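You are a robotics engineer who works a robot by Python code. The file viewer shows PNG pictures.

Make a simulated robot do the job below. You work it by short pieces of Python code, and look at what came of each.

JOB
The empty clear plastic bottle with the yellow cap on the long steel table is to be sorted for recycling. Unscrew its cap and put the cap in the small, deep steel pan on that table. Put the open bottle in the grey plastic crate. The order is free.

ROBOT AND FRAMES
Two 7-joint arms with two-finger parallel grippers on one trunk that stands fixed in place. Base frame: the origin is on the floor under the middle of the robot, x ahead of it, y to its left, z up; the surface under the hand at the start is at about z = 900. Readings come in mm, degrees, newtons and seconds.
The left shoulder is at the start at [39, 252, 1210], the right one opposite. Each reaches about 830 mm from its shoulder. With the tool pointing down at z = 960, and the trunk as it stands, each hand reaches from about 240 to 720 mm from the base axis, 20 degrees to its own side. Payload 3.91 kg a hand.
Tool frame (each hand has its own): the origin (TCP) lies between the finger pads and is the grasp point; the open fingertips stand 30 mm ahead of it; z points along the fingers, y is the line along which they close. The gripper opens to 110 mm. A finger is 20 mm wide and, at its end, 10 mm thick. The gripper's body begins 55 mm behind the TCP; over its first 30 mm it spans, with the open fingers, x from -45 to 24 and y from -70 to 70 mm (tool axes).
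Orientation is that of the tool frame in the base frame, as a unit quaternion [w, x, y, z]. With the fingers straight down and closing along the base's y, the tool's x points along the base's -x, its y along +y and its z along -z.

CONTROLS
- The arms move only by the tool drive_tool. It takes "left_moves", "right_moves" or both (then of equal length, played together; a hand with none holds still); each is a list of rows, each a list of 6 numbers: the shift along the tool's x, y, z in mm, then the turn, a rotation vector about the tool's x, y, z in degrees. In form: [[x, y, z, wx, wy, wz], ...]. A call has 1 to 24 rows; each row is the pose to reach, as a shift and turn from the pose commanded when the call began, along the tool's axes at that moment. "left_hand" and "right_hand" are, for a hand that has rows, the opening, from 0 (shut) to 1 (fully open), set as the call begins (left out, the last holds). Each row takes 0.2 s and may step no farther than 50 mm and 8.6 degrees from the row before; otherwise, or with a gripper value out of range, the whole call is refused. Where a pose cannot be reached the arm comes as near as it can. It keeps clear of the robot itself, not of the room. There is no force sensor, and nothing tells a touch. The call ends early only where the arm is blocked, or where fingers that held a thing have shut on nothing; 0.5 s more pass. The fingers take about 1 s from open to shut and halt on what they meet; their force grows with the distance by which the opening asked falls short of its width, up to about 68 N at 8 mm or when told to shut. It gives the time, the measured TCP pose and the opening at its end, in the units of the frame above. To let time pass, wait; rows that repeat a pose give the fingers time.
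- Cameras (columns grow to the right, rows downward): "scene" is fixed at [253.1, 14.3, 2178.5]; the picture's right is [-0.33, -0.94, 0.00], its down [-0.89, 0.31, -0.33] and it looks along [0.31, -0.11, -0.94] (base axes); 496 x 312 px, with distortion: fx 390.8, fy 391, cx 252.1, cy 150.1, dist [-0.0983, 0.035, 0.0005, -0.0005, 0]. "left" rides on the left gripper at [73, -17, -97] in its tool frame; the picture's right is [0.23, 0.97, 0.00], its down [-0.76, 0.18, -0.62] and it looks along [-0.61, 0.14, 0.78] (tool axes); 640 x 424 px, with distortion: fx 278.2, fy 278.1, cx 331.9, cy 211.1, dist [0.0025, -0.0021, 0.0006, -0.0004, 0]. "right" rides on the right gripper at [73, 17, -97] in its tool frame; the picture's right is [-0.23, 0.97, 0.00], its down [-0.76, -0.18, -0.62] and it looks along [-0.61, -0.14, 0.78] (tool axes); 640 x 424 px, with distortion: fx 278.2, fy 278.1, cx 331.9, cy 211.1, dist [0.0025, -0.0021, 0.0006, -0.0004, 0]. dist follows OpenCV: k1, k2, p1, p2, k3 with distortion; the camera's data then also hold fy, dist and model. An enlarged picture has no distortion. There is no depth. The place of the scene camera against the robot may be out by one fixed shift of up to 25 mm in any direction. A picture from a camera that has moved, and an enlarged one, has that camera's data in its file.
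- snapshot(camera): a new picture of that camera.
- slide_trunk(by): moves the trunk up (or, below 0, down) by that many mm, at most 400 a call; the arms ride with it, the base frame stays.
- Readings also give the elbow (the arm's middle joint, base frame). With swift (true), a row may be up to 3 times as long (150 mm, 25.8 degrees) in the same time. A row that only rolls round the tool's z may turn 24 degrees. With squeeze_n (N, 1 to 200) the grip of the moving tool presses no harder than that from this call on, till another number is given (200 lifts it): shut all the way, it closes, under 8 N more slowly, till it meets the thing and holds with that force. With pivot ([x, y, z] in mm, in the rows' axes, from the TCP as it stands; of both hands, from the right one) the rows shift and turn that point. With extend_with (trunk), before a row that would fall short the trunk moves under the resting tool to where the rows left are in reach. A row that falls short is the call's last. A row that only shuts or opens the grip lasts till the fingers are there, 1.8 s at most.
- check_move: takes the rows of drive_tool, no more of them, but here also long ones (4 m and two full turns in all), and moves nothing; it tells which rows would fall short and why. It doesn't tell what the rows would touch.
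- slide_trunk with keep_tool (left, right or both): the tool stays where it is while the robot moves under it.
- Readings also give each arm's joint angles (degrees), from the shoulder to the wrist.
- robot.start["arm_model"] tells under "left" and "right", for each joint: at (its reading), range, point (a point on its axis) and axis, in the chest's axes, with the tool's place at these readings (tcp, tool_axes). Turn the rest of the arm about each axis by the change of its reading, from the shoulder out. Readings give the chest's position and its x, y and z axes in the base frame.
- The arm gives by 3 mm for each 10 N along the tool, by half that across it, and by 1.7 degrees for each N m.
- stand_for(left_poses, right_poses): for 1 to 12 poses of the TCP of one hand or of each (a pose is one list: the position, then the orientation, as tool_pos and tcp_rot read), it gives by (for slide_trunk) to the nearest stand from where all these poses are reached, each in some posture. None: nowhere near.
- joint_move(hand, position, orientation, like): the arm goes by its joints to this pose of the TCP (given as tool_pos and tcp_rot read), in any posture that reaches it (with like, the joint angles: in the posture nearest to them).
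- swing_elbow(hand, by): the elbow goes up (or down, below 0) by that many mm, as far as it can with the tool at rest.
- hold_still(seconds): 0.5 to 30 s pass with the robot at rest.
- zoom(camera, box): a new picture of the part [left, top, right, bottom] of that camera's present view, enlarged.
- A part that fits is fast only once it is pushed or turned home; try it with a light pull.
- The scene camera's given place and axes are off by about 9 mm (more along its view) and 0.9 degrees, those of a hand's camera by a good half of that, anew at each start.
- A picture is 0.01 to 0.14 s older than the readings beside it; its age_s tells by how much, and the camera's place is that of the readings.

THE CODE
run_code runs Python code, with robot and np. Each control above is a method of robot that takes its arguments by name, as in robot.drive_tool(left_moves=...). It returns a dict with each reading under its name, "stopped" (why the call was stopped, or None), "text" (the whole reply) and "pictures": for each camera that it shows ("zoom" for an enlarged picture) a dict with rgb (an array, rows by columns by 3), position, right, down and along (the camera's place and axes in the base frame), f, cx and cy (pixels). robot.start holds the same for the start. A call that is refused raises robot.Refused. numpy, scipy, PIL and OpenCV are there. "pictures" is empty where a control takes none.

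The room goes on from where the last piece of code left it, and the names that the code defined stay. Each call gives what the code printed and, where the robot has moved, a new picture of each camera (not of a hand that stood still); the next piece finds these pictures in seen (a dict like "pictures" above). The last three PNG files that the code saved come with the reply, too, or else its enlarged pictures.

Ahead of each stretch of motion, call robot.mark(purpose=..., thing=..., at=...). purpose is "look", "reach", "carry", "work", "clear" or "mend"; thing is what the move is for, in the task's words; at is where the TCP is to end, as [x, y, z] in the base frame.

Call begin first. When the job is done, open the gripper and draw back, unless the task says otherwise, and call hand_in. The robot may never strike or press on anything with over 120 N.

Request:
begin()

```text
The code runs in /workdir/runs/start0.
time_s: 0.0
left_tool_pos: [418.7, 111.4, 1289.5]
left_tcp_rot: [0.0, -0.001, 1.0, -0.001]
left_width: 110.2
left_joint angles: [135.5, 26.7, -79.2, 92.8, 117.4, -110.4, 73.6]
left_elbow: [311.9, 374.1, 1357.7]
right_tool_pos: [263.9, -139.7, 1312.9]
right_tcp_rot: [0.0, -0.001, 1.0, 0.0]
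right_width: 109.9
right_joint angles: [133.9, 32.3, -58.6, 117.2, -45.6, 115.2, -78.2]
right_elbow: [298.2, -406.5, 1353.4]
trunk travel left (down, up): [-466.0, 49.0]
chest position: [21.2, 0.3, 1216.2]
chest axes: [[0.951, 0.0, -0.3092], [0.0, 1.0, 0.0], [0.3092, 0.0, 0.951]]
at 0 s; pictures: scene, right, left
```

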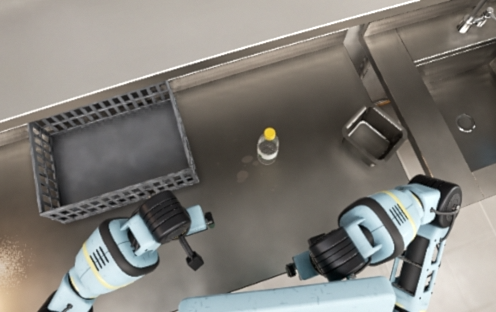

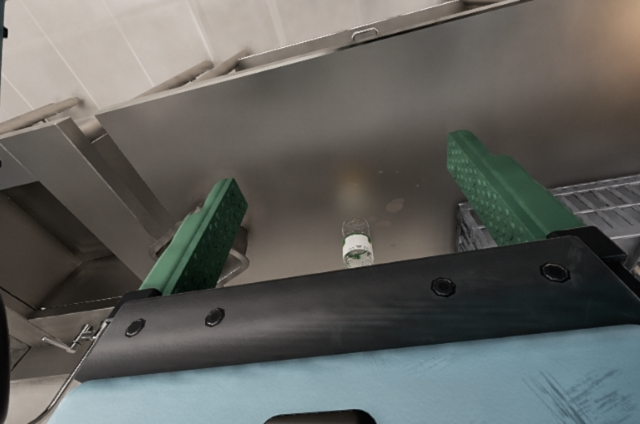

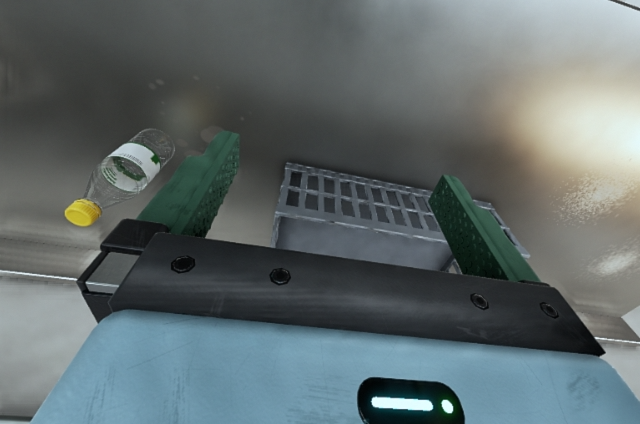

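```python
import json
print(robot.start.keys())
print(robot.start['text'] if 'text' in robot.start else '')
print(robot.start['arm_model'])
for k,v in robot.start['pictures'].items():
    print(k,{a:b for a,b in v.items() if a!='rgb'})
z1=robot.zoom(camera='scene',box=[238,115,298,175])
z2=robot.zoom(camera='scene',box=[330,90,420,180])
z3=robot.zoom(camera='left',box=[50,110,190,240])
for z in (z1,z2,z3):
    print({a:b for a,b in z['pictures']['zoom'].items() if a!='rgb'}, z['pictures']['zoom']['rgb'].shape)
```

```text
dict_keys(['stopped', 'text', 'time_s', 'left_tool_pos', 'left_tcp_rot', 'left_width', 'left_joint angles', 'left_elbow', 'right_tool_pos', 'right_tcp_rot', 'right_width', 'right_joint angles', 'right_elbow', 'trunk travel left (down, up)', 'chest position', 'chest axes', 'pictures', 'arm_model'])
time_s: 0.0
left_tool_pos: [418.7, 111.4, 1289.5]
left_tcp_rot: [0.0, -0.001, 1.0, -0.001]
left_width: 110.2
left_joint angles: [135.5, 26.7, -79.2, 92.8, 117.4, -110.4, 73.6]
left_elbow: [311.9, 374.1, 1357.7]
right_tool_pos: [263.9, -139.7, 1312.9]
right_tcp_rot: [0.0, -0.001, 1.0, 0.0]
right_width: 109.9
right_joint angles: [133.9, 32.3, -58.6, 117.2, -45.6, 115.2, -78.2]
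right_elbow: [298.2, -406.5, 1353.4]
trunk travel left (down, up): [-466.0, 49.0]
chest position: [21.2, 0.3, 1216.2]
chest axes: [[0.951, 0.0, -0.3092], [0.0, 1.0, 0.0], [0.3092, 0.0, 0.951]]
{'left': {'at': [135.52, 26.68, -79.15, 92.8, 117.37, -110.42, 73.65], 'range': [[-66.0, 170.0], [-23.0, 147.0], [-147.0, 147.0], [2.0, 144.0], [-164.0, 164.0], [-115.0, 115.0], [-172.0, 172.0]], 'point': [[20.0, 182.0, 0.0], [20.0, 252.0, 0.0], [82.5, 296.8, 63.6], [233.6, 375.1, 225.6], [266.8, 298.9, 286.1], [296.8, 111.2, 372.7], [313.8, 111.2, 320.4]], 'axis': [[0.0, -1.0, 0.0], [-0.7134, 0.0, 0.7007], [-0.6261, -0.449, -0.6375], [0.7599, -0.1681, -0.6279], [-0.1439, 0.8985, -0.4147], [-0.9123, -0.2828, -0.2961], [-0.3091, 0.0012, 0.951]], 'slides': [False, False, False, False, False, False, False], 'tcp': [355.6, 111.0, 192.0], 'tool_axes': [[-0.951, -0.0013, -0.3091], [-0.0009, 1.0, -0.0015], [0.3091, -0.0012, -0.951]]}, 'right': {'at': [133.87, 32.28, -58.55, 117.24, -45.6, 115.16, -78.16], 'range': [[-66.0, 170.0], [-23.0, 147.0], [-147.0, 147.0], [2.0, 144.0], [-164.0, 164.0], [-115.0, 115.0], [-172.0, 172.0]], 'point': [[20.0, -182.0, 0.0], [20.0, -252.0, 0.0], [80.9, -305.3, 58.5], [221.9, -408.1, 215.7], [207.4, -325.4, 275.0], [142.9, -140.3, 347.5], [160.0, -140.3, 295.2]], 'axis': [[0.0, -1.0, 0.0], [0.693, 0.0, -0.7209], [0.6095, -0.534, 0.5859], [-0.7921, -0.4411, 0.422], [-0.3084, 0.8857, 0.3469], [-0.9306, -0.2052, -0.3032], [0.3098, 0.0002, -0.9508]], 'slides': [False, False, False, False, False, False, False], 'tcp': [201.8, -140.3, 166.8], 'tool_axes': [[-0.9508, 0.0, -0.3098], [-0.0001, 1.0, 0.0002], [0.3098, 0.0002, -0.9508]]}}
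scene {'position': array([ 253.1,   14.3, 2178.5]), 'right': array([-0.3309, -0.9437,  0.    ]), 'down': array([-0.8913,  0.3125, -0.3286]), 'along': array([ 0.3101, -0.1087, -0.9445]), 'f': 390.8, 'cx': 252.1, 'cy': 150.1, 'fy': 391.0, 'dist': array([-0.0983,  0.035 ,  0.0005, -0.0005,  0.    ]), 'model': 'radial', 'age_s': 0.119}
right {'position': array([ 190.8, -124.2, 1408.9]), 'right': array([2.262e-01, 9.741e-01, 2.000e-04]), 'down': array([ 0.7615, -0.177 ,  0.6234]), 'along': array([ 0.6073, -0.1409, -0.7818]), 'f': 278.2, 'cx': 331.9, 'cy': 211.1, 'fy': 278.1, 'dist': array([ 0.0025, -0.0021,  0.0006, -0.0004,  0.    ]), 'model': 'radial', 'age_s': 0.13}
left {'position': array([ 345.1,   93.9, 1388.6]), 'right': array([-0.2278,  0.9737, -0.0011]), 'down': array([0.7607, 0.1787, 0.6239]), 'along': array([ 0.6077,  0.1413, -0.7815]), 'f': 278.2, 'cx': 331.9, 'cy': 211.1, 'fy': 278.1, 'dist': array([ 0.0025, -0.0021,  0.0006, -0.0004,  0.    ]), 'model': 'radial', 'age_s': 0.125}
{'position': array([ 253.1,   14.3, 2178.5]), 'right': array([-0.3309, -0.9437,  0.    ]), 'down': array([-0.8913,  0.3125, -0.3286]), 'along': array([ 0.3101, -0.1087, -0.9445]), 'f': 2026.4, 'cx': 165.2, 'cy': 182.3, 'age_s': 0.119} (312, 496, 3)
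{'position': array([ 253.1,   14.3, 2178.5]), 'right': array([-0.3309, -0.9437,  0.    ]), 'down': array([-0.8913,  0.3125, -0.3286]), 'along': array([ 0.3101, -0.1087, -0.9445]), 'f': 1326.6, 'cx': -176.0, 'cy': 208.3, 'age_s': 0.119} (312, 496, 3)
{'position': array([ 345.1,   93.9, 1388.6]), 'right': array([-0.2278,  0.9737, -0.0011]), 'down': array([0.7607, 0.1787, 0.6239]), 'along': array([ 0.6077,  0.1413, -0.7815]), 'f': 903.0, 'cx': 1006.9, 'cy': 328.7, 'age_s': 0.125} (422, 640, 3)
at 0 s; pictures: 002_zoom.png, 003_zoom.png, 004_zoom.png
```

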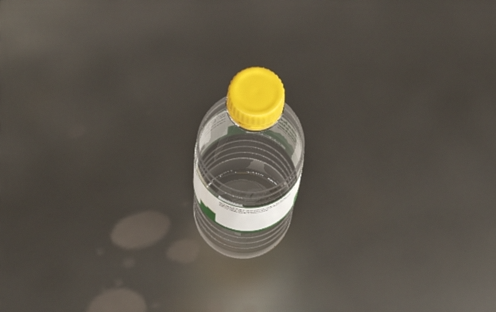

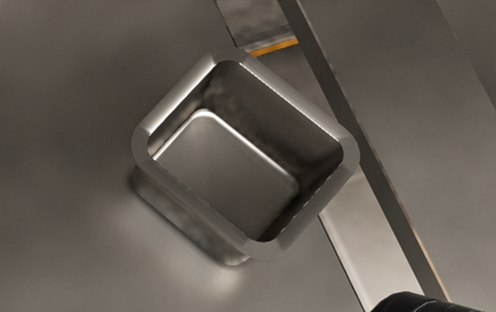

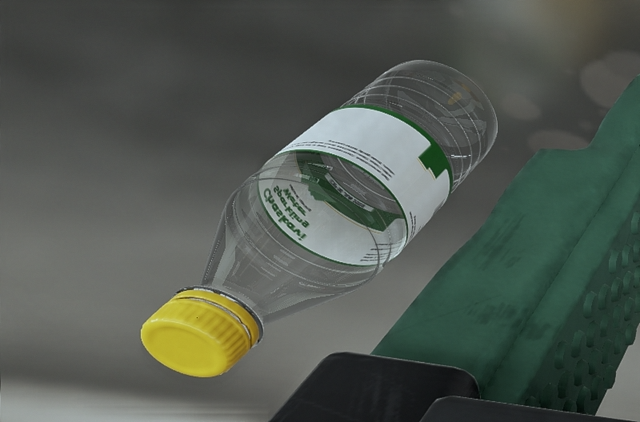

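```python
import cv2
from PIL import Image
from scipy.spatial.transform import Rotation as Rot
def ray(p,u,v):
    if 'dist' in p:
        K=np.array([[p['f'],0,p['cx']],[0,p.get('fy',p['f']),p['cy']],[0,0,1]])
        x,y=cv2.undistortPoints(np.array([[[u,v]]],float),K,np.array(p['dist']))[0,0]
    else:
        x=(u-p['cx'])/p['f'];y=(v-p['cy'])/p['f']
    d=x*np.array(p['right'])+y*np.array(p['down'])+np.array(p['along'])
    return np.array(p['position'],float),d/np.linalg.norm(d)
def atz(p,u,v,z):
    o,d=ray(p,u,v);return o+d*(z-o[2])/d[2]
def tri(*rs):
    A=np.zeros((3,3));b=np.zeros(3)
    for o,d in rs:
        M=np.eye(3)-np.outer(d,d);A+=M;b+=M@o
    x=np.linalg.solve(A,b)
    return x,[np.linalg.norm(np.cross(x-o,d)) for o,d in rs]
def proj(p,X):
    X=np.atleast_2d(X)-p['position']
    c=np.stack([X@p['right'],X@p['down'],X@p['along']],1)
    K=np.array([[p['f'],0,p['cx']],[0,p.get('fy',p['f']),p['cy']],[0,0,1]])
    return cv2.projectPoints(c.astype(float),np.zeros(3),np.zeros(3),K,np.array(p.get('dist',np.zeros(5)),float))[0][:,0]
np.set_printoptions(precision=2,suppress=True)
Z1=z1['pictures']['zoom'];Z2=z2['pictures']['zoom'];Z3=z3['pictures']['zoom']
print(tri(ray(Z1,256.5,91),ray(Z3,183,348)))
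z4=robot.zoom(camera='right',box=[320,205,400,285]);Z4=z4['pictures']['zoom']
z5=robot.zoom(camera='scene',box=[15,70,215,230]);Z5=z5['pictures']['zoom']
z6=robot.zoom(camera='left',box=[260,140,540,300]);Z6=z6['pictures']['zoom']
```

```text
(array([ 639.11, -172.84, 1114.95]), [np.float64(3.0432394057811982), np.float64(3.043239405780952)])
at 0 s; pictures: 005_zoom.png, 006_zoom.png, 007_zoom.png
```

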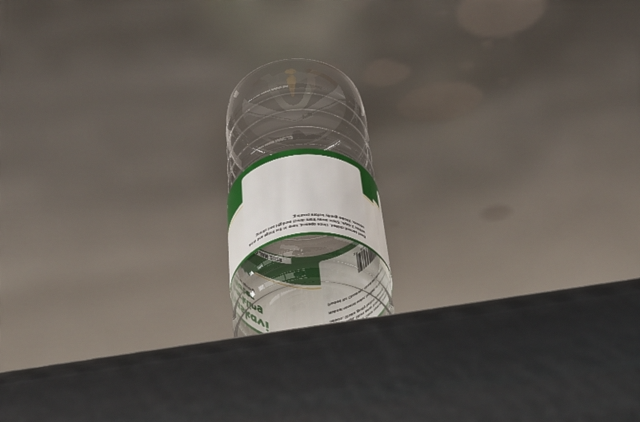

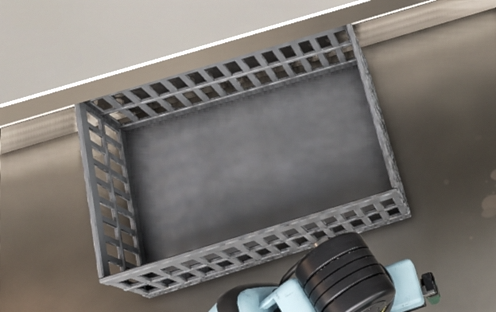

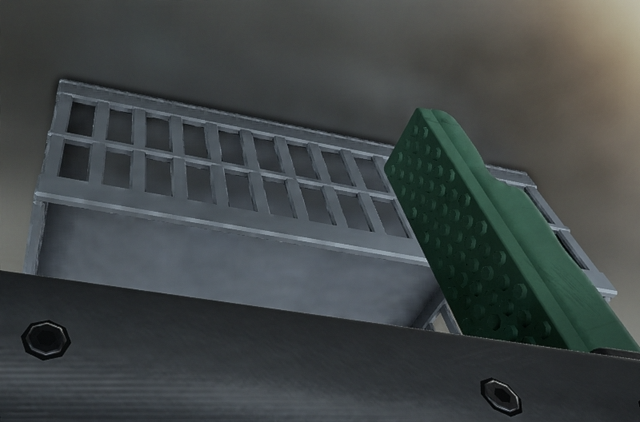

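```python
def az(p,u,v):
    o,d=ray(p,u,v);return np.degrees(np.arctan2(d[1],d[0]))
print('right',[az(Z4,*a) for a in [(227,190),(229,270),(378,190),(391,265)]])
print('left',[az(Z3,*a) for a in [(330,112),(275,155),(451,190),(408,245)]])
print('left cap',[az(Z3,*a) for a in [(146,322),(240,363)]])
print('scene',[az(Z1,*a) for a in [(194,185),(299,190)]])
def inter(o1,a1,o2,a2):
    d1=np.array([np.cos(np.radians(a1)),np.sin(np.radians(a1))]);d2=np.array([np.cos(np.radians(a2)),np.sin(np.radians(a2))])
    t=np.linalg.solve(np.stack([d1,-d2],1),o2[:2]-o1[:2]);return o1[:2]+t[0]*d1,t
ar=(az(Z4,229,270)+az(Z4,391,265))/2; al=(az(Z3,275,155)+az(Z3,408,245))/2; asn=(az(Z1,194,185)+az(Z1,299,190))/2
print(inter(Z4['position'],ar,Z3['position'],al),inter(Z4['position'],ar,Z1['position'],asn),inter(Z3['position'],al,Z1['position'],asn))
for z in (890,900,910):
  print(z,'near bottom',atz(Z4,294,58,z),atz(Z3,466,73,z),atz(Z1,241,259,z))
print('crate near right bottom',tri(ray(Z5,410,216),ray(Z6,60,80)))
print('crate near right top',tri(ray(Z5,402,190),ray(Z6,35,196)))
print('crate near left top',tri(ray(Z5,100,282),ray(Z6,617,292)))
print('crate near left bot',tri(ray(Z5,148,298),ray(Z6,528,173)))
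for z in (1020,):
  print([atz(Z5,*a,z) for a in [(402,190),(100,282),(77,103),(351,24)]])
for z in (1000,1050):
  print([atz(Z2,*a,z) for a in [(225,45),(365,145),(262,268),(125,145)]])
print([atz(Z2,*a,902) for a in [(204,110),(300,187),(230,266),(128,180)]])
```

```text
right [np.float64(-10.009434029265268), np.float64(-10.079963742597053), np.float64(-1.8320577279342949), np.float64(-1.7651270337128508)]
left [np.float64(-46.660025838369606), np.float64(-46.56408127815602), np.float64(-37.57515456506042), np.float64(-37.127344128704976)]
left cap [np.float64(-43.89862032464069), np.float64(-39.27764570760396)]
scene [np.float64(-21.803364984081508), np.float64(-30.801530430543867)]
(array([ 640.76, -170.88]), array([452.38, 396.89])) (array([ 624.28, -169.17]), array([435.81, 414.05])) (array([ 656.81, -185.25]), array([418.43, 450.33]))
890 near bottom [ 621.36 -166.5   890.  ] [ 620.43 -162.58  890.  ] [ 608.55 -163.67  890.  ]
900 near bottom [ 613.06 -165.68  900.  ] [ 614.91 -157.44  900.  ] [ 605.79 -162.29  900.  ]
910 near bottom [ 604.76 -164.87  910.  ] [ 609.39 -152.3   910.  ] [ 603.04 -160.9   910.  ]
crate near right bottom (array([619.82,  70.63, 913.5 ]), [np.float64(3.3018046305778457), np.float64(3.3018046305778177)])
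crate near right top (array([ 624.04,   68.6 , 1059.66]), [np.float64(2.074614086190944), np.float64(2.074614086191008)])
crate near left top (array([ 650.13,  560.7 , 1019.55]), [np.float64(0.9770542756558791), np.float64(0.9770542756557846)])
crate near left bot (array([652.58, 565.05, 846.25]), [np.float64(1.8012812871767776), np.float64(1.8012812871769501)])
[array([ 636.64,   68.44, 1020.  ]), array([ 649.13,  560.98, 1020.  ]), array([ 970.14,  549.88, 1020.  ]), array([ 962.68,   66.3 , 1020.  ])]
[array([ 669.97, -549.4 , 1000.  ]), array([ 529.3 , -630.84, 1000.  ]), array([ 450.57, -484.74, 1000.  ]), array([ 605.26, -414.22, 1000.  ])]
[array([ 652.29, -525.48, 1050.  ]), array([ 517.58, -603.47, 1050.  ]), array([ 442.19, -463.57, 1050.  ]), array([ 590.32, -396.04, 1050.  ])]
[array([ 643.42, -543.63,  902.  ]), array([ 532.64, -600.46,  902.  ]), array([ 479.52, -496.84,  902.  ]), array([ 597.98, -437.24,  902.  ])]
at 0 s; pictures: none, as the robot has not moved
```

```python
B=np.array([641,-171.])
b=atz(Z6,60,80,900);print(b)
def hz(p,u,v,xy):
    o,d=ray(p,u,v);t=np.dot(np.array(xy[:2])-o[:2],d[:2])/np.dot(d[:2],d[:2]);return o+t*d
print(hz(Z6,35,196,b))
b2=atz(Z6,528,173,900);print(b2,hz(Z6,617,292,b2))
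def circ(c,r,z,n=60):
    a=np.linspace(0,2*np.pi,n);return np.stack([c[0]+r*np.cos(a),c[1]+r*np.sin(a),np.full(n,z)],1)
def draw(p,curves,name,s=2):
    im=cv2.resize(np.ascontiguousarray(p['rgb']),None,fx=s,fy=s,interpolation=cv2.INTER_CUBIC)
    for c in curves:
        q=(proj(p,c)+0.5)*s-0.5
        cv2.polylines(im,[np.round(q*16).astype(np.int32)],False,(255,0,0),1,cv2.LINE_AA,4)
    Image.fromarray(im).save(name)
print('cap top',hz(Z3,183,348,B))
# label edges on near side
def oncyl(p,u,v,c,r):
    o,d=ray(p,u,v);e=o[:2]-c;a=d[:2]@d[:2];bb=2*e@d[:2];cc=e@e-r*r
    t=(-bb-np.sqrt(bb*bb-4*a*cc))/2/a;return o+t*d
print(oncyl(Z4,303,148,B,32.5),oncyl(Z4,308,236,B,32.5),oncyl(Z3,410,118,B,32.5),oncyl(Z3,365,166,B,32.5))
draw(Z3,[circ(B,32.5,900),circ(B,32.5,980),circ(B,32.5,1030),circ(B,32.5,1050),circ(B,16,1100),circ(B,16,1115)],'o1.png')
z7=robot.zoom(camera='scene',box=[40,170,240,312]);Image.fromarray(z7['pictures']['zoom']['rgb']).resize((992,624)).save('o2.png')
z8=robot.zoom(camera='scene',box=[270,160,480,312]);Image.fromarray(z8['pictures']['zoom']['rgb']).resize((992,624)).save('o3.png')
print(z7['pictures']['zoom']['f'])
```

```text
[626.21  66.83 900.  ]
[ 626.51   70.44 1057.54]
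[623.54 517.59 900.  ] [ 623.18  517.83 1053.12]
cap top [ 641.24 -170.73 1115.47]
[ 608.99 -165.38  963.32] [ 608.76 -166.9  1012.95] [ 612.08 -156.18  962.77] [ 613.58 -153.56 1009.54]
819.6
at 0 s; pictures: o1.png, o2.png, o3.png
```

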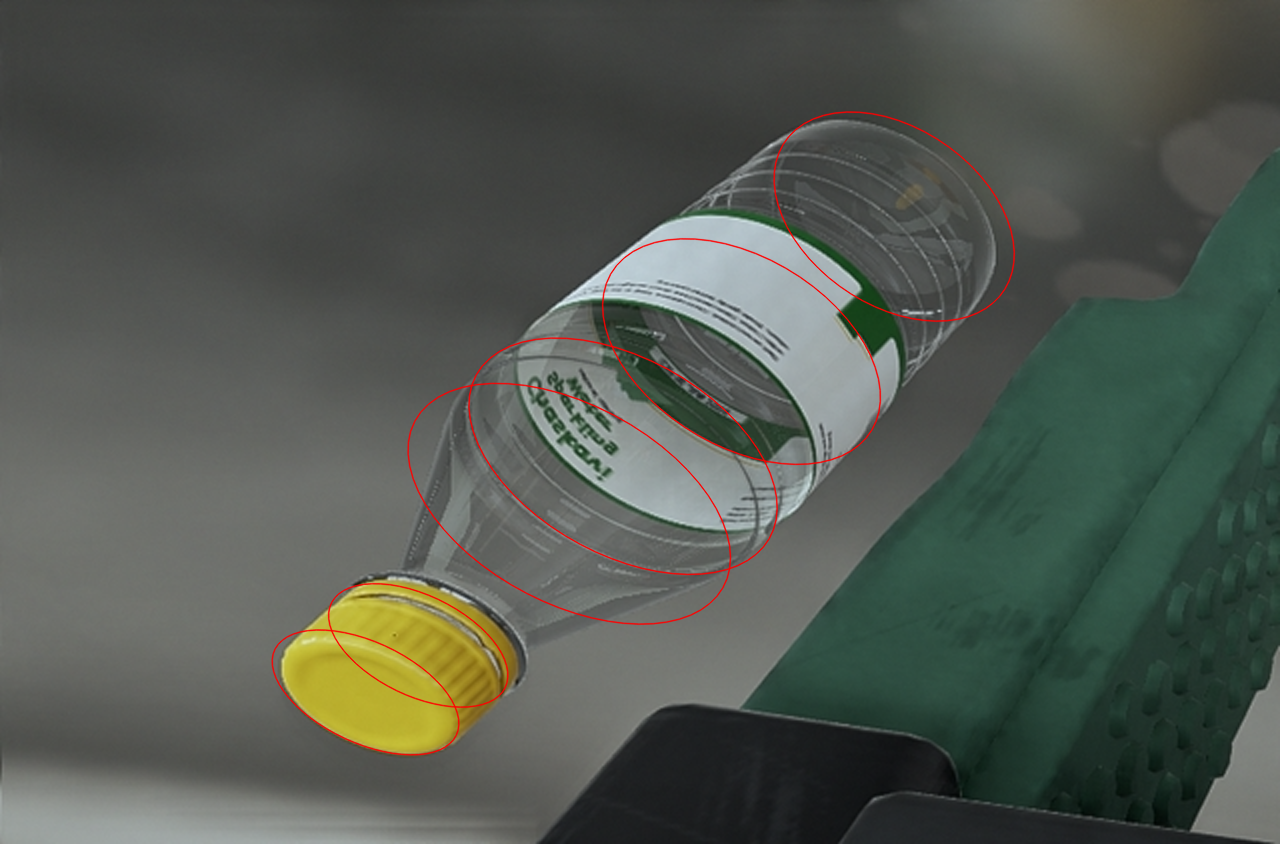

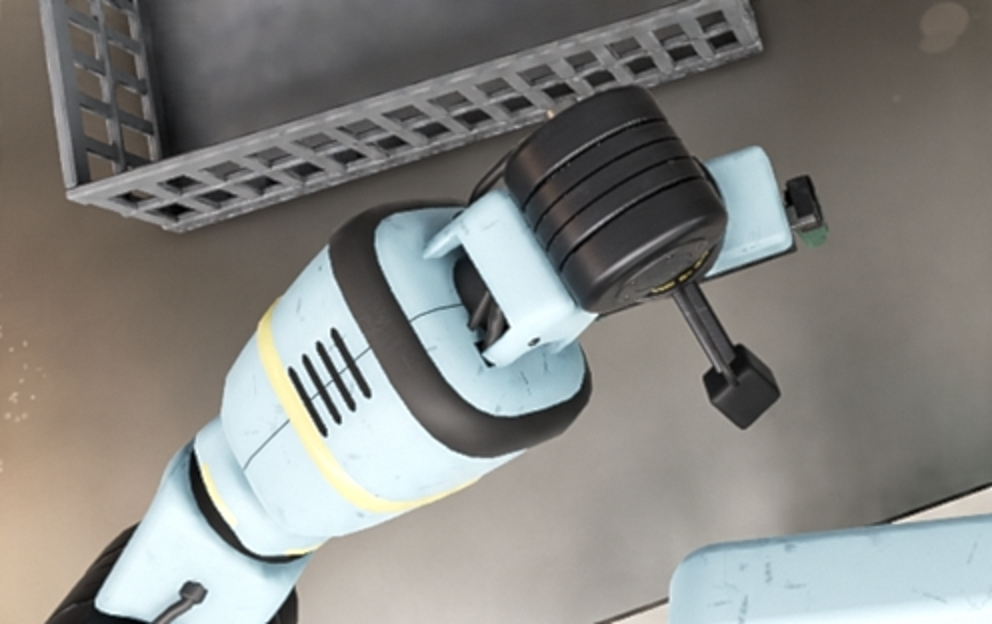

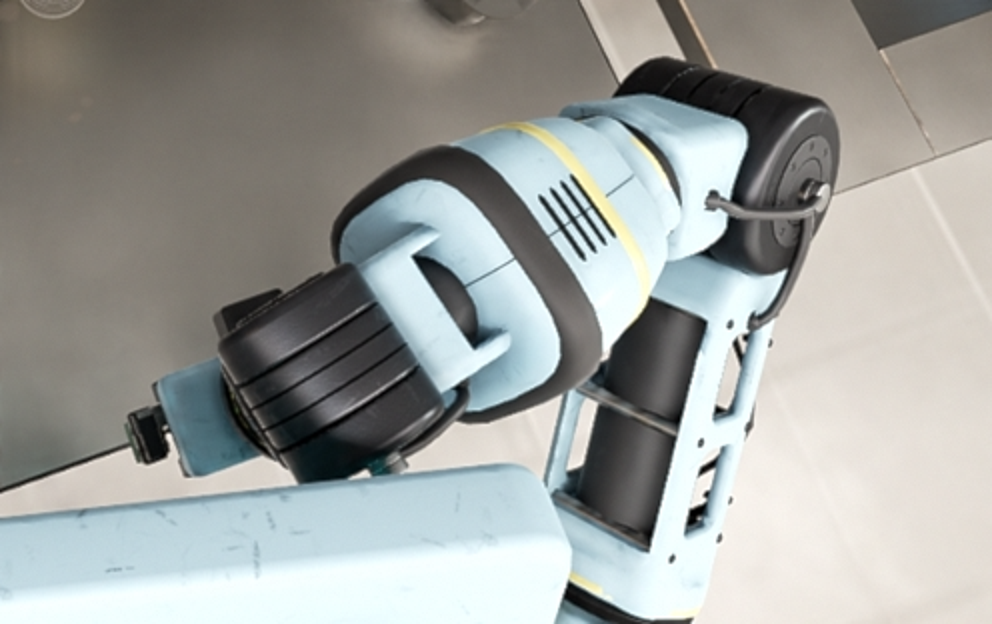

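```python
S=robot.start['pictures']['scene'];L=robot.start['pictures']['left']
def plane(p,a,b):
    o,d1=ray(p,*a);_,d2=ray(p,*b);n=np.cross(d1,d2);n/=np.linalg.norm(n);return n,n@o
n1,c1=plane(S,(0,121),(415,1))
for uv in [(0,271),(78,280),(600,338),(639,343)]:
    o,d=ray(L,*uv);print(o+d*(c1-n1@o)/(n1@d))
a=robot.zoom(camera='scene',box=[120,50,220,120])
a=robot.zoom(camera='left',box=[0,220,200,424])
a=robot.zoom(camera='right',box=[130,200,280,310]);Z9=a['pictures']['zoom']
```

```text
[1031.08 -551.72  963.2 ]
[1038.05 -390.77  955.74]
[1121.58 1321.61  861.98]
[1127.72 1516.99  856.52]
at 0 s; pictures: 010_zoom.png, 011_zoom.png, 012_zoom.png
```

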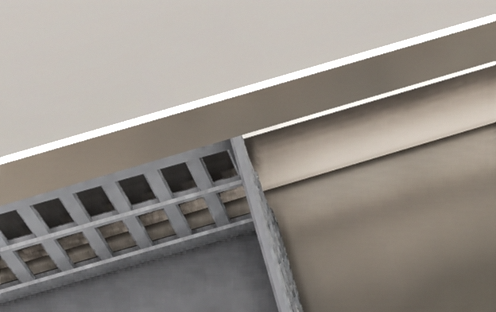

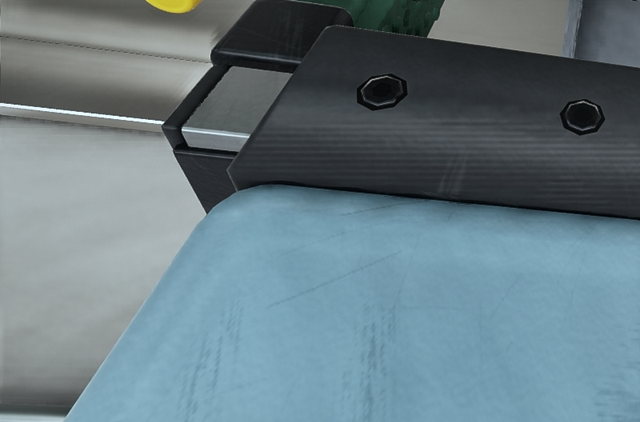

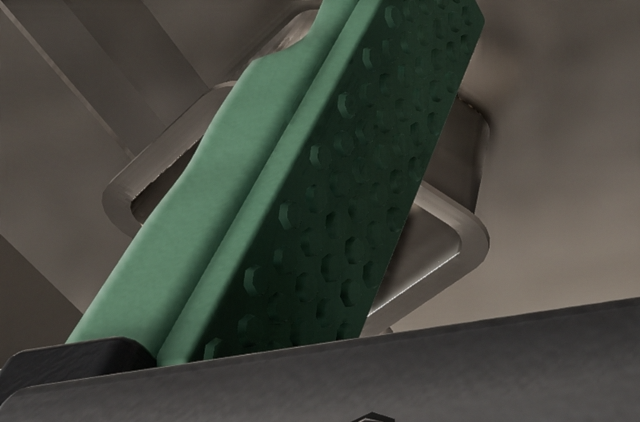

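```python
Za=robot.zoom(camera='scene',box=[120,50,220,120])['pictures']['zoom']
n1,c1=plane(Za,(0,203),(240,135))
Zb=robot.zoom(camera='left',box=[0,360,90,424])['pictures']['zoom']
for uv in [(5,417),(30,418)]:
    o,d=ray(L,*uv);print('shelf',o+d*(c1-n1@o)/(n1@d))
n2,c2=plane(Za,(243,137),(495,64))
for uv in [(0,271),(78,280),(600,338),(639,343)]:
    o,d=ray(L,*uv);print('splash',o+d*(c2-n2@o)/(n2@d))
print('pan',tri(ray(Z2,147,147),ray(Z9,459,243)),tri(ray(Z2,343,150),ray(Z9,131,205)))
print([atz(Z2,*a,1050) for a in [(226,61),(343,150),(262,242),(147,147)]])
AM=robot.start['arm_model']
st=dict(robot.start)
def chest(s): return np.array(s['chest position']),np.array(s['chest axes']).T
def fk(h,q,s=None,full=False):
    m=AM[h];cp,cR=chest(s or st)
    R=np.eye(3);t=np.zeros(3);pts=[]
    for i in range(7):
        a=np.array(m['axis'][i]);a=a/np.linalg.norm(a);p=np.array(m['point'][i])
        pts.append(cp+cR@(R@p+t))
        Ri=Rot.from_rotvec(a*np.radians(q[i]-m['at'][i])).as_matrix()
        t=R@(p-Ri@p)+t;R=R@Ri
    P=cp+cR@(R@np.array(m['tcp'])+t);RR=cR@R@np.array(m['tool_axes']).T
    return (P,RR,pts) if full else (P,RR)
for h in ('left','right'):
    print(fk(h,st[h+'_joint angles'],full=True))
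def q2R(q): return Rot.from_quat([q[1],q[2],q[3],q[0]]).as_matrix()
def R2q(R):
    q=Rot.from_matrix(R).as_quat();return [float(q[3]),float(q[0]),float(q[1]),float(q[2])]
Rz=lambda a:Rot.from_euler('z',a,degrees=True).as_matrix()
Ry=lambda a:Rot.from_euler('y',a,degrees=True).as_matrix()
DOWN=np.diag([-1.,1,-1])
def side(azi,tilt): return Rz(azi)@Ry(-(90-tilt))@DOWN
print(side(-45,30))
print(robot.stand_for(left_poses=[[636,-166,1005]+R2q(side(-45,30)),[800,250,1010]+R2q(side(0,30))],right_poses=[[641,-171,1132]+R2q(DOWN),[641,-171,1190]+R2q(DOWN),[550,-497,1100]+R2q(DOWN)])['text'])
```

```text
shelf [ 794.4  -178.21 1289.13]
shelf [ 795.5  -154.16 1288.15]
splash [ 963.26 -487.9  1005.25]
splash [ 969.33 -342.7   998.67]
splash [1041.09 1194.34  916.57]
splash [1046.49 1369.28  911.75]
pan (array([ 595.58, -424.44, 1009.7 ]), [np.float64(5.356347331664981), np.float64(5.356347331664913)]) (array([ 538.55, -606.79,  991.9 ]), [np.float64(7.723115699367621), np.float64(7.723115699367601)])
[array([ 636.88, -519.33, 1050.  ]), array([ 519.81, -582.23, 1050.  ]), array([ 464.16, -474.05, 1050.  ]), array([ 581.84, -414.25, 1050.  ])]
(array([ 418.82,  111.42, 1288.49]), array([[-1., -0., -0.],
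       [-0.,  1., -0.],
       [ 0., -0., -1.]]), [array([  40.22,  182.3 , 1210.02]), array([  40.22,  252.3 , 1210.02]), array([ 119.32,  297.13, 1251.14]), array([ 313.14,  375.5 , 1358.38]), array([ 363.5 ,  299.31, 1405.57]), array([ 418.99,  111.61, 1478.51]), array([ 418.92,  111.61, 1423.52])])
(array([ 264.89, -140.19, 1312.51]), array([[-1.,  0.,  0.],
       [ 0.,  1., -0.],
       [-0., -0., -1.]]), [array([  40.22, -181.7 , 1210.02]), array([  40.22, -251.7 , 1210.02]), array([ 116.19, -305.03, 1246.85]), array([ 298.81, -407.89, 1352.81]), array([ 303.47, -325.19, 1413.68]), array([ 264.77, -140.04, 1502.57]), array([ 264.85, -140.08, 1447.55])])
[[-0.35  0.71  0.61]
 [ 0.35  0.71 -0.61]
 [-0.87  0.   -0.5 ]]
by: None
at 0 s; pictures: scene, 013_zoom.png, 014_zoom.png
```

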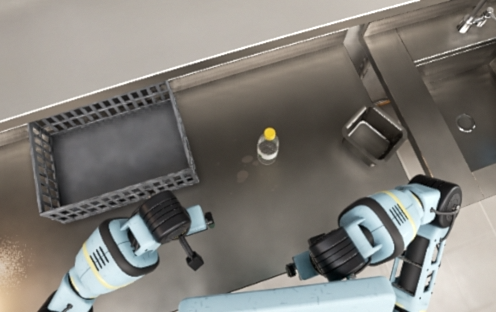

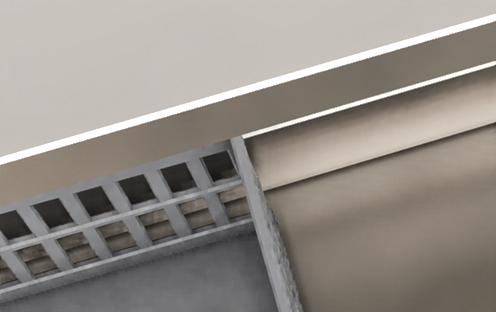

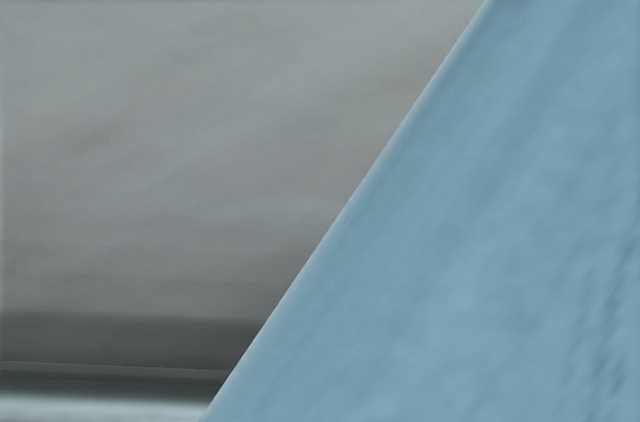

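```python
for nm,kw in [('Lg',dict(left_poses=[[636,-166,1005]+R2q(side(-45,30))])),
 ('Lg35',dict(left_poses=[[636,-166,1005]+R2q(side(-35,30))])),
 ('Lc800',dict(left_poses=[[800,250,1010]+R2q(side(0,30))])),
 ('Lc780',dict(left_poses=[[780,250,1010]+R2q(side(0,30))])),
 ('Lc760-30',dict(left_poses=[[770,170,1010]+R2q(side(-30,30))])),
 ('Lc800hi',dict(left_poses=[[780,250,1120]+R2q(side(0,30))])),
 ('R',dict(right_poses=[[641,-171,1132]+R2q(DOWN)])),
 ('R60',dict(right_poses=[[641,-171,1160]+R2q(DOWN)])),
 ('Rhi',dict(right_poses=[[641,-171,1190]+R2q(DOWN)])),
 ('Rpan',dict(right_poses=[[560,-510,1050]+R2q(DOWN)])),
 ('Rpan2',dict(right_poses=[[560,-510,980]+R2q(DOWN)]))]:
    print(nm,robot.stand_for(**kw)['text'])
Zb=robot.zoom(camera='left',box=[560,360,640,424])['pictures']['zoom']
Zc=robot.zoom(camera='right',box=[0,280,200,424])['pictures']['zoom']
```

```text
Lg by: -100.0
Lg35 by: -100.0
Lc800 by: -200.0
Lc780 by: -200.0
Lc760-30 by: -200.0
Lc800hi by: -100.0
R by: None
R60 by: None
Rhi by: None
Rpan by: -100.0
Rpan2 by: -100.0
at 0 s; pictures: scene, 028_zoom.png, 029_zoom.png
```

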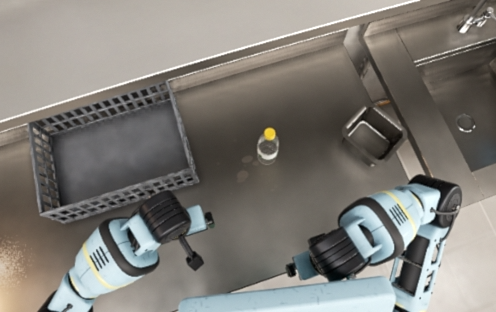

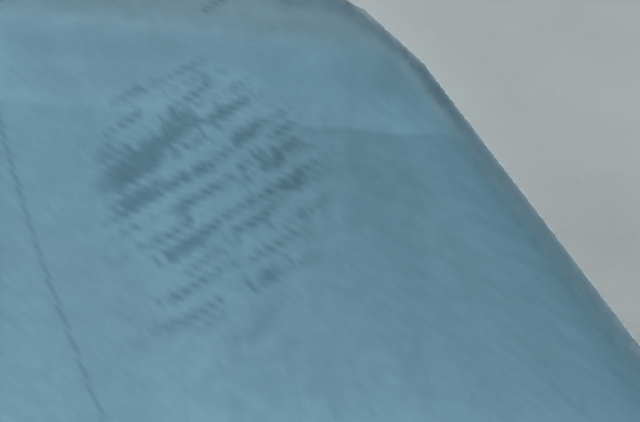

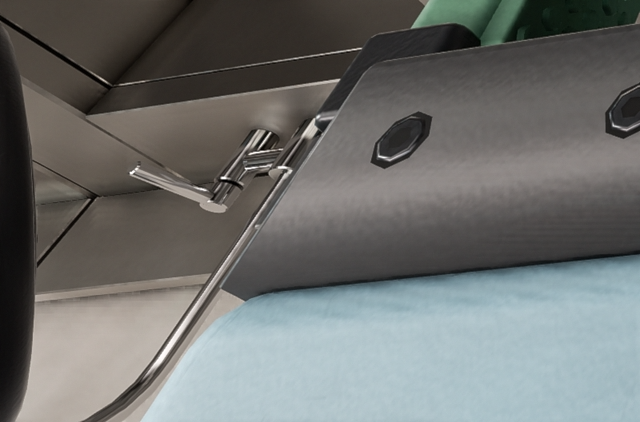

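```python
from scipy.optimize import least_squares
def ik(h,P,R,q0,s=None,w=0.01):
    rg=np.array(AM[h]['range'],float)
    q0=np.clip(np.array(q0,float),rg[:,0]+.01,rg[:,1]-.01)
    def f(q):
        p,r=fk(h,q,s);return np.r_[p-P,5*np.degrees(Rot.from_matrix(r@R.T).as_rotvec()),w*(q-q0)]
    r=least_squares(f,q0,bounds=(rg[:,0],rg[:,1]));return r.x,np.linalg.norm(r.fun[:6])
for e in (2,10,20,30,40,60):
    q=np.array(st['left_joint angles']);q[3]=e;p=fk('left',q,full=True)[2];print(e,np.linalg.norm(p[5]-p[1]))
def pose(h,s=None):
    s=s or st;return np.array(s[h+'_tool_pos'],float),q2R(s[h+'_tcp_rot'])
def row(P0,R0,P,R): return [float(x) for x in np.r_[R0.T@(np.array(P)-P0),np.degrees(Rot.from_matrix(R0.T@R).as_rotvec())]]
def chk(h,*PR):
    P0,R0=pose(h);print(robot.check_move(**{h+'_moves':[row(P0,R0,P,R) for P,R in PR]})['text'])
print(ik('left',[636,-166,1005],side(-45,30),st['left_joint angles']))
chk('left',([570,-100,1060],side(-45,30)),([636,-166,1005],side(-45,30)))
print(ik('right',[641,-171,1132],DOWN,st['right_joint angles']))
chk('right',([641,-171,1170],DOWN),([641,-171,1132],DOWN))
print(ik('left',[800,250,1010],side(0,30),st['left_joint angles']))
chk('left',([800,250,1010],side(0,30)))
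chk('right',([560,-510,1000],DOWN))
```

```text
2 640.9917238554436
10 642.8335369422808
20 640.7390095207703
30 633.7758450194286
40 621.997295997004
60 584.3906996875146
(array([ 98.98,  -1.57, -96.59,  63.03,  44.24, -27.95,  47.66]), np.float64(0.004281303738769499))
every row is in reach
(array([ 118.67,   13.45,  -90.25,   43.73,  -84.4 ,   99.01, -149.3 ]), np.float64(0.009004118934312537))
every row is in reach
(array([ 102.23,   23.7 , -100.31,   50.59,   42.44,  -30.06,   61.68]), np.float64(0.004570118725702641))
every row is in reach
right hand would fall short: row 1 (row 1: joint 7 at its end (1 is at the shoulder); short by 9.0 mm and 0.0 degrees; another posture of the arm reaches the last pose; with extend_with the robot looks for a place from which the rows are in reach)
at 0 s; pictures: scene
```

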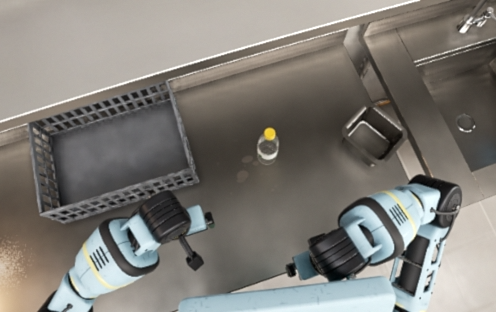

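```python
cmd={h:pose(h) for h in ('left','right')}
RL=side(-42,35)
Gc=np.array([641,-171,1005.]);GL=Gc-14*RL[:,2]
preL=GL-75*RL[:,2]
print(GL,preL)
P0,R0=cmd['right']
for roll in (290,300,310,320,330,340):
    d1=R0.T@(np.array([590,-168,1215])-P0);d2=R0.T@(np.array([641,-171,1175])-P0);d3=R0.T@(np.array([641,-171,1132])-P0)
    print(roll,robot.check_move(right_moves=[list(d1)+[0,0,195],list(d2)+[0,0,roll],list(d3)+[0,0,roll],list(d3)+[0,0,roll-160],list(d3)+[0,0,roll-325]])['text'])
def ease(n,a=0.2):
    t=(np.arange(n)+0.5)/n;v=np.minimum(1,np.minimum(t/a,(1-t)/a)*0.8+0.2);return np.cumsum(v)/v.sum()
s=ease(24,0.1)
PL,RL0=cmd['left']
rl=np.array(row(PL,RL0,preL,RL))
lrows=[list(rl*x) for x in ease(24,0.25)]
rrows=[list(np.r_[d1*x,0,0,185*y]) for x,y in zip(ease(24,0.25),s)]
print(np.diff(s).max()*185)
print(robot.check_move(left_moves=lrows,right_moves=rrows)['text'])
```

```text
[ 632.48 -163.33 1013.03] [ 586.82 -122.22 1056.05]
290 right hand would fall short: row 5 (row 5: joint 7 at its end (1 is at the shoulder); short by 0.0 mm and 12.0 degrees; another posture of the arm reaches the last pose; with extend_with the robot looks for a place from which the rows are in reach)
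300 every row is in reach
310 every row is in reach
320 every row is in reach
330 every row is in reach
340 right hand would fall short: row 2, 3 (row 2: joint 3, 7 at its end (1 is at the shoulder); short by 2.0 mm and 5.0 degrees; another posture of the arm reaches the last pose; with extend_with the robot looks for a place from which the rows are in reach)
8.358433734939766
every row is in reach
at 0 s; pictures: scene
```

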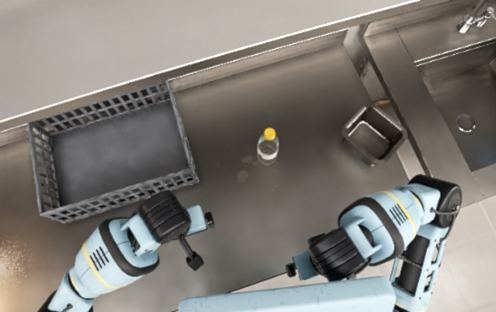

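```python
def drive(lrows=None,rrows=None,**kw):
    global st
    a=dict(kw)
    if lrows is not None:a['left_moves']=[[float(x) for x in r] for r in lrows]
    if rrows is not None:a['right_moves']=[[float(x) for x in r] for r in rrows]
    r=robot.drive_tool(**a);st.update({k:v for k,v in r.items() if k!='pictures'})
    for h,rows in (('left',lrows),('right',rrows)):
        if rows is not None:
            P,R=cmd[h];e=np.array(rows[-1],float)
            cmd[h]=(P+R@e[:3],R@Rot.from_rotvec(np.radians(e[3:])).as_matrix())
            if r['stopped']:cmd[h]=pose(h)
    print(r['text']);return r
d1=R0.T@(np.array([590,-205,1215])-P0)
rrows=[list(np.r_[d1*x,0,0,185*y]) for x,y in zip(ease(24,0.25),s)]
c=robot.check_move(left_moves=lrows,right_moves=rrows)['text'];print(c)
if c.startswith('every'):
    robot.mark(purpose='reach',thing='clear plastic bottle',at=[float(x) for x in GL])
    r=drive(lrows,rrows,left_hand=1,right_hand=0.46)
```

```text
every row is in reach
time_s: 5.2
left_tool_pos: [585.5, -122.4, 1054.4]
left_tcp_rot: [0.429, 0.32, 0.829, -0.164]
left_width: 110.2
left_joint angles: [109.0, 8.3, -99.1, 85.5, 46.8, -41.4, 58.6]
left_elbow: [372.3, 270.5, 1212.2]
right_tool_pos: [591.7, -207.3, 1214.8]
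right_tcp_rot: [0.001, 0.999, -0.044, -0.001]
right_width: 50.3
right_joint angles: [137.7, 22.0, -111.9, 58.9, -61.6, 96.2, 38.3]
right_elbow: [321.7, -351.6, 1357.7]
left joints allow a turn about the tool's z of: [160.0, -170.0]
right joints allow a turn about the tool's z of: [140.0, -210.0]
trunk travel left (down, up): [-466.0, 49.0]
chest position: [21.5, 0.3, 1216.0]
chest axes: [[0.9508, 0.0, -0.3099], [0.0, 1.0, 0.0], [0.3099, 0.0, 0.9508]]
at 5 s; pictures: scene, right, left
```

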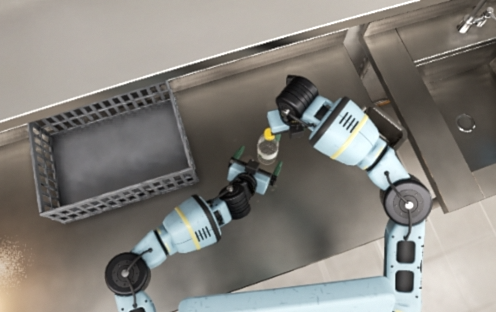

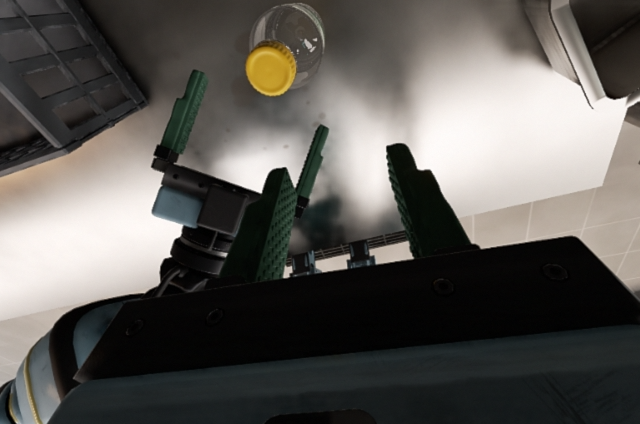

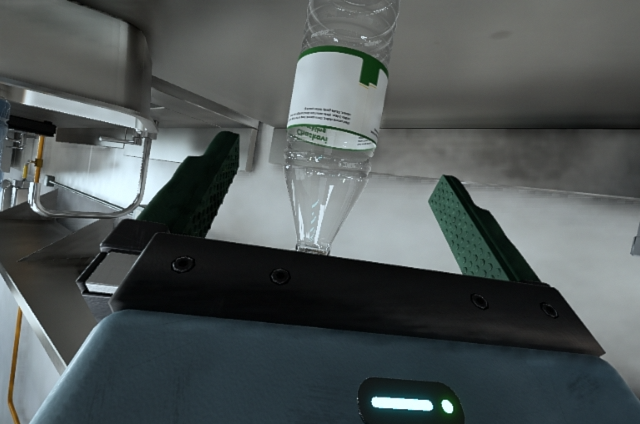

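```python
L1=seen['left'];R1=seen['right'];S1=seen['scene'];st1=dict(st)
ZR1=robot.zoom(camera='right',box=[225,0,345,110])['pictures']['zoom']
ZL1=robot.zoom(camera='left',box=[230,30,440,270])['pictures']['zoom']
ZR2=robot.zoom(camera='right',box=[130,50,350,280])['pictures']['zoom']
bot=lambda B:[circ(B,32.5,900),circ(B,32.5,963),circ(B,32.5,1011),circ(B,17,1093),circ(B,16,1102),circ(B,16,1115)]
draw(ZR1,bot(B),'o1.png');draw(ZL1,bot(B),'o2.png')
def box(h,x,y,z,s=None):
    P,R=pose(h,s);o=[]
    for zz in z:o.append(np.array([[x[0],y[0],zz],[x[1],y[0],zz],[x[1],y[1],zz],[x[0],y[1],zz],[x[0],y[0],zz]])@R.T+P)
    return o
draw(ZR2,box('left',(-45,24),(-70,70),(-55,-85))+box('left',(-10,10),(55,65),(30,))+box('left',(-10,10),(-55,-65),(30,)),'o3.png')
```

```text
at 5 s; pictures: o1.png, o2.png, o3.png
```

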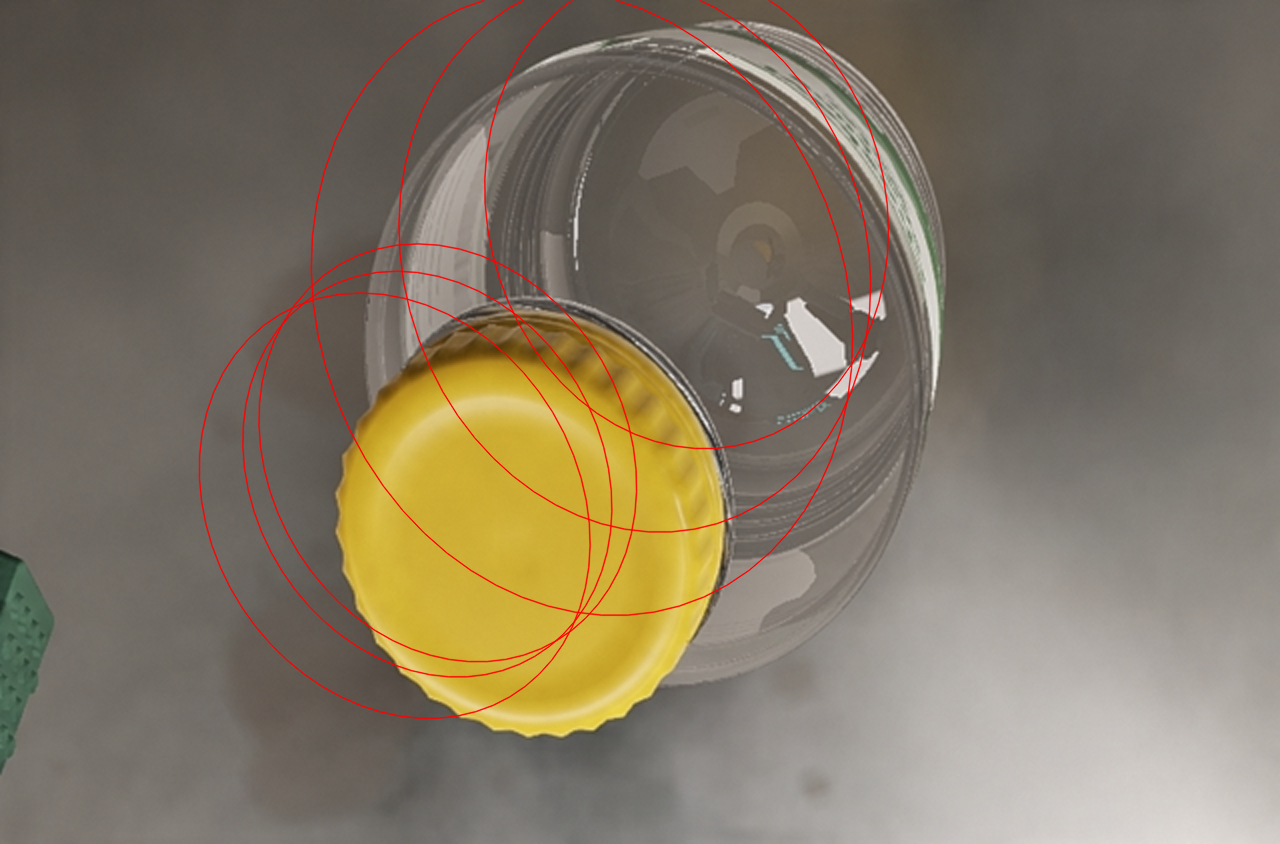

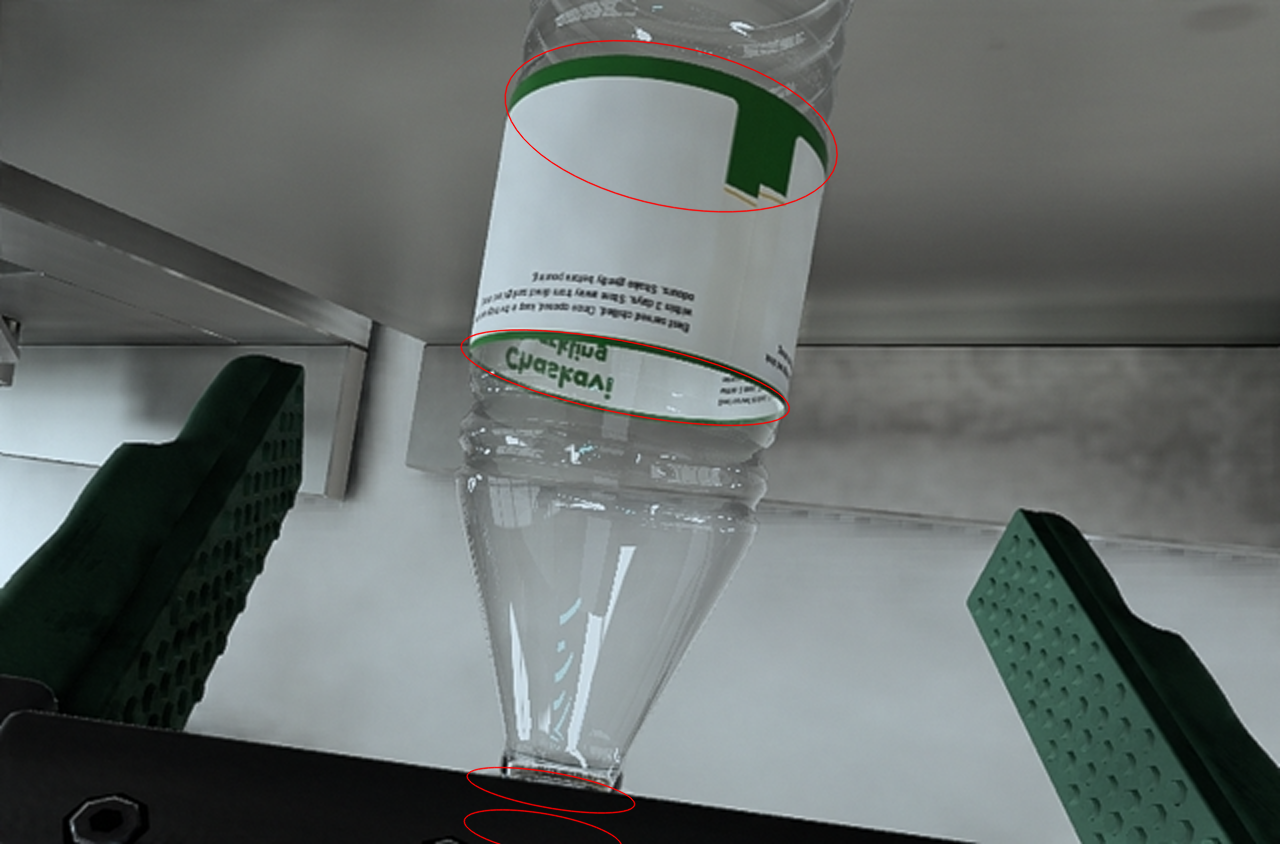

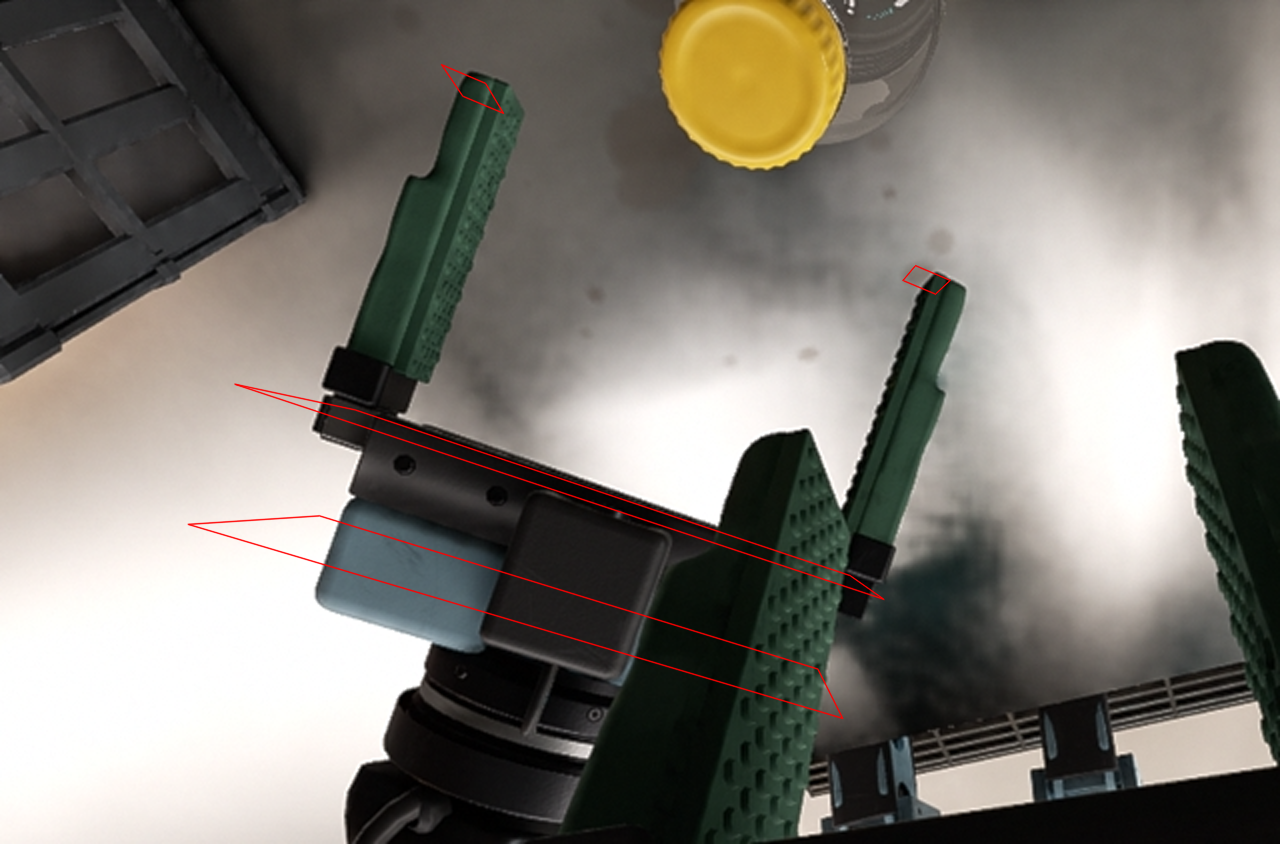

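```python
def crops(cam,pts,name,hw=22):
    out=[];zs=[]
    for (u,v) in pts:
        z=robot.zoom(camera=cam,box=[u-hw,v-hw,u+hw,v+hw])['pictures']['zoom'];zs.append(z)
        im=np.ascontiguousarray(z['rgb'][11:411,120:520]);im=(255*(im/255.)**0.55).astype(np.uint8)
        out.append(im)
    while len(out)%4:out.append(np.zeros_like(out[0]))
    Image.fromarray(np.vstack([np.hstack(out[i:i+4]) for i in range(0,len(out),4)])).save(name);return zs
zl=crops('left',[(182,264),(280,275),(480,300),(550,310),(236,152),(438,188),(158,236),(555,287)],'o1.png',26)
zr=crops('right',[(135,328),(215,316),(443,287),(554,271),(288,182),(390,160),(122,300),(578,238)],'o2.png',26)
print(zl[0]['rgb'].shape)
```

```text
(422, 640, 3)
at 5 s; pictures: o1.png, o2.png
```

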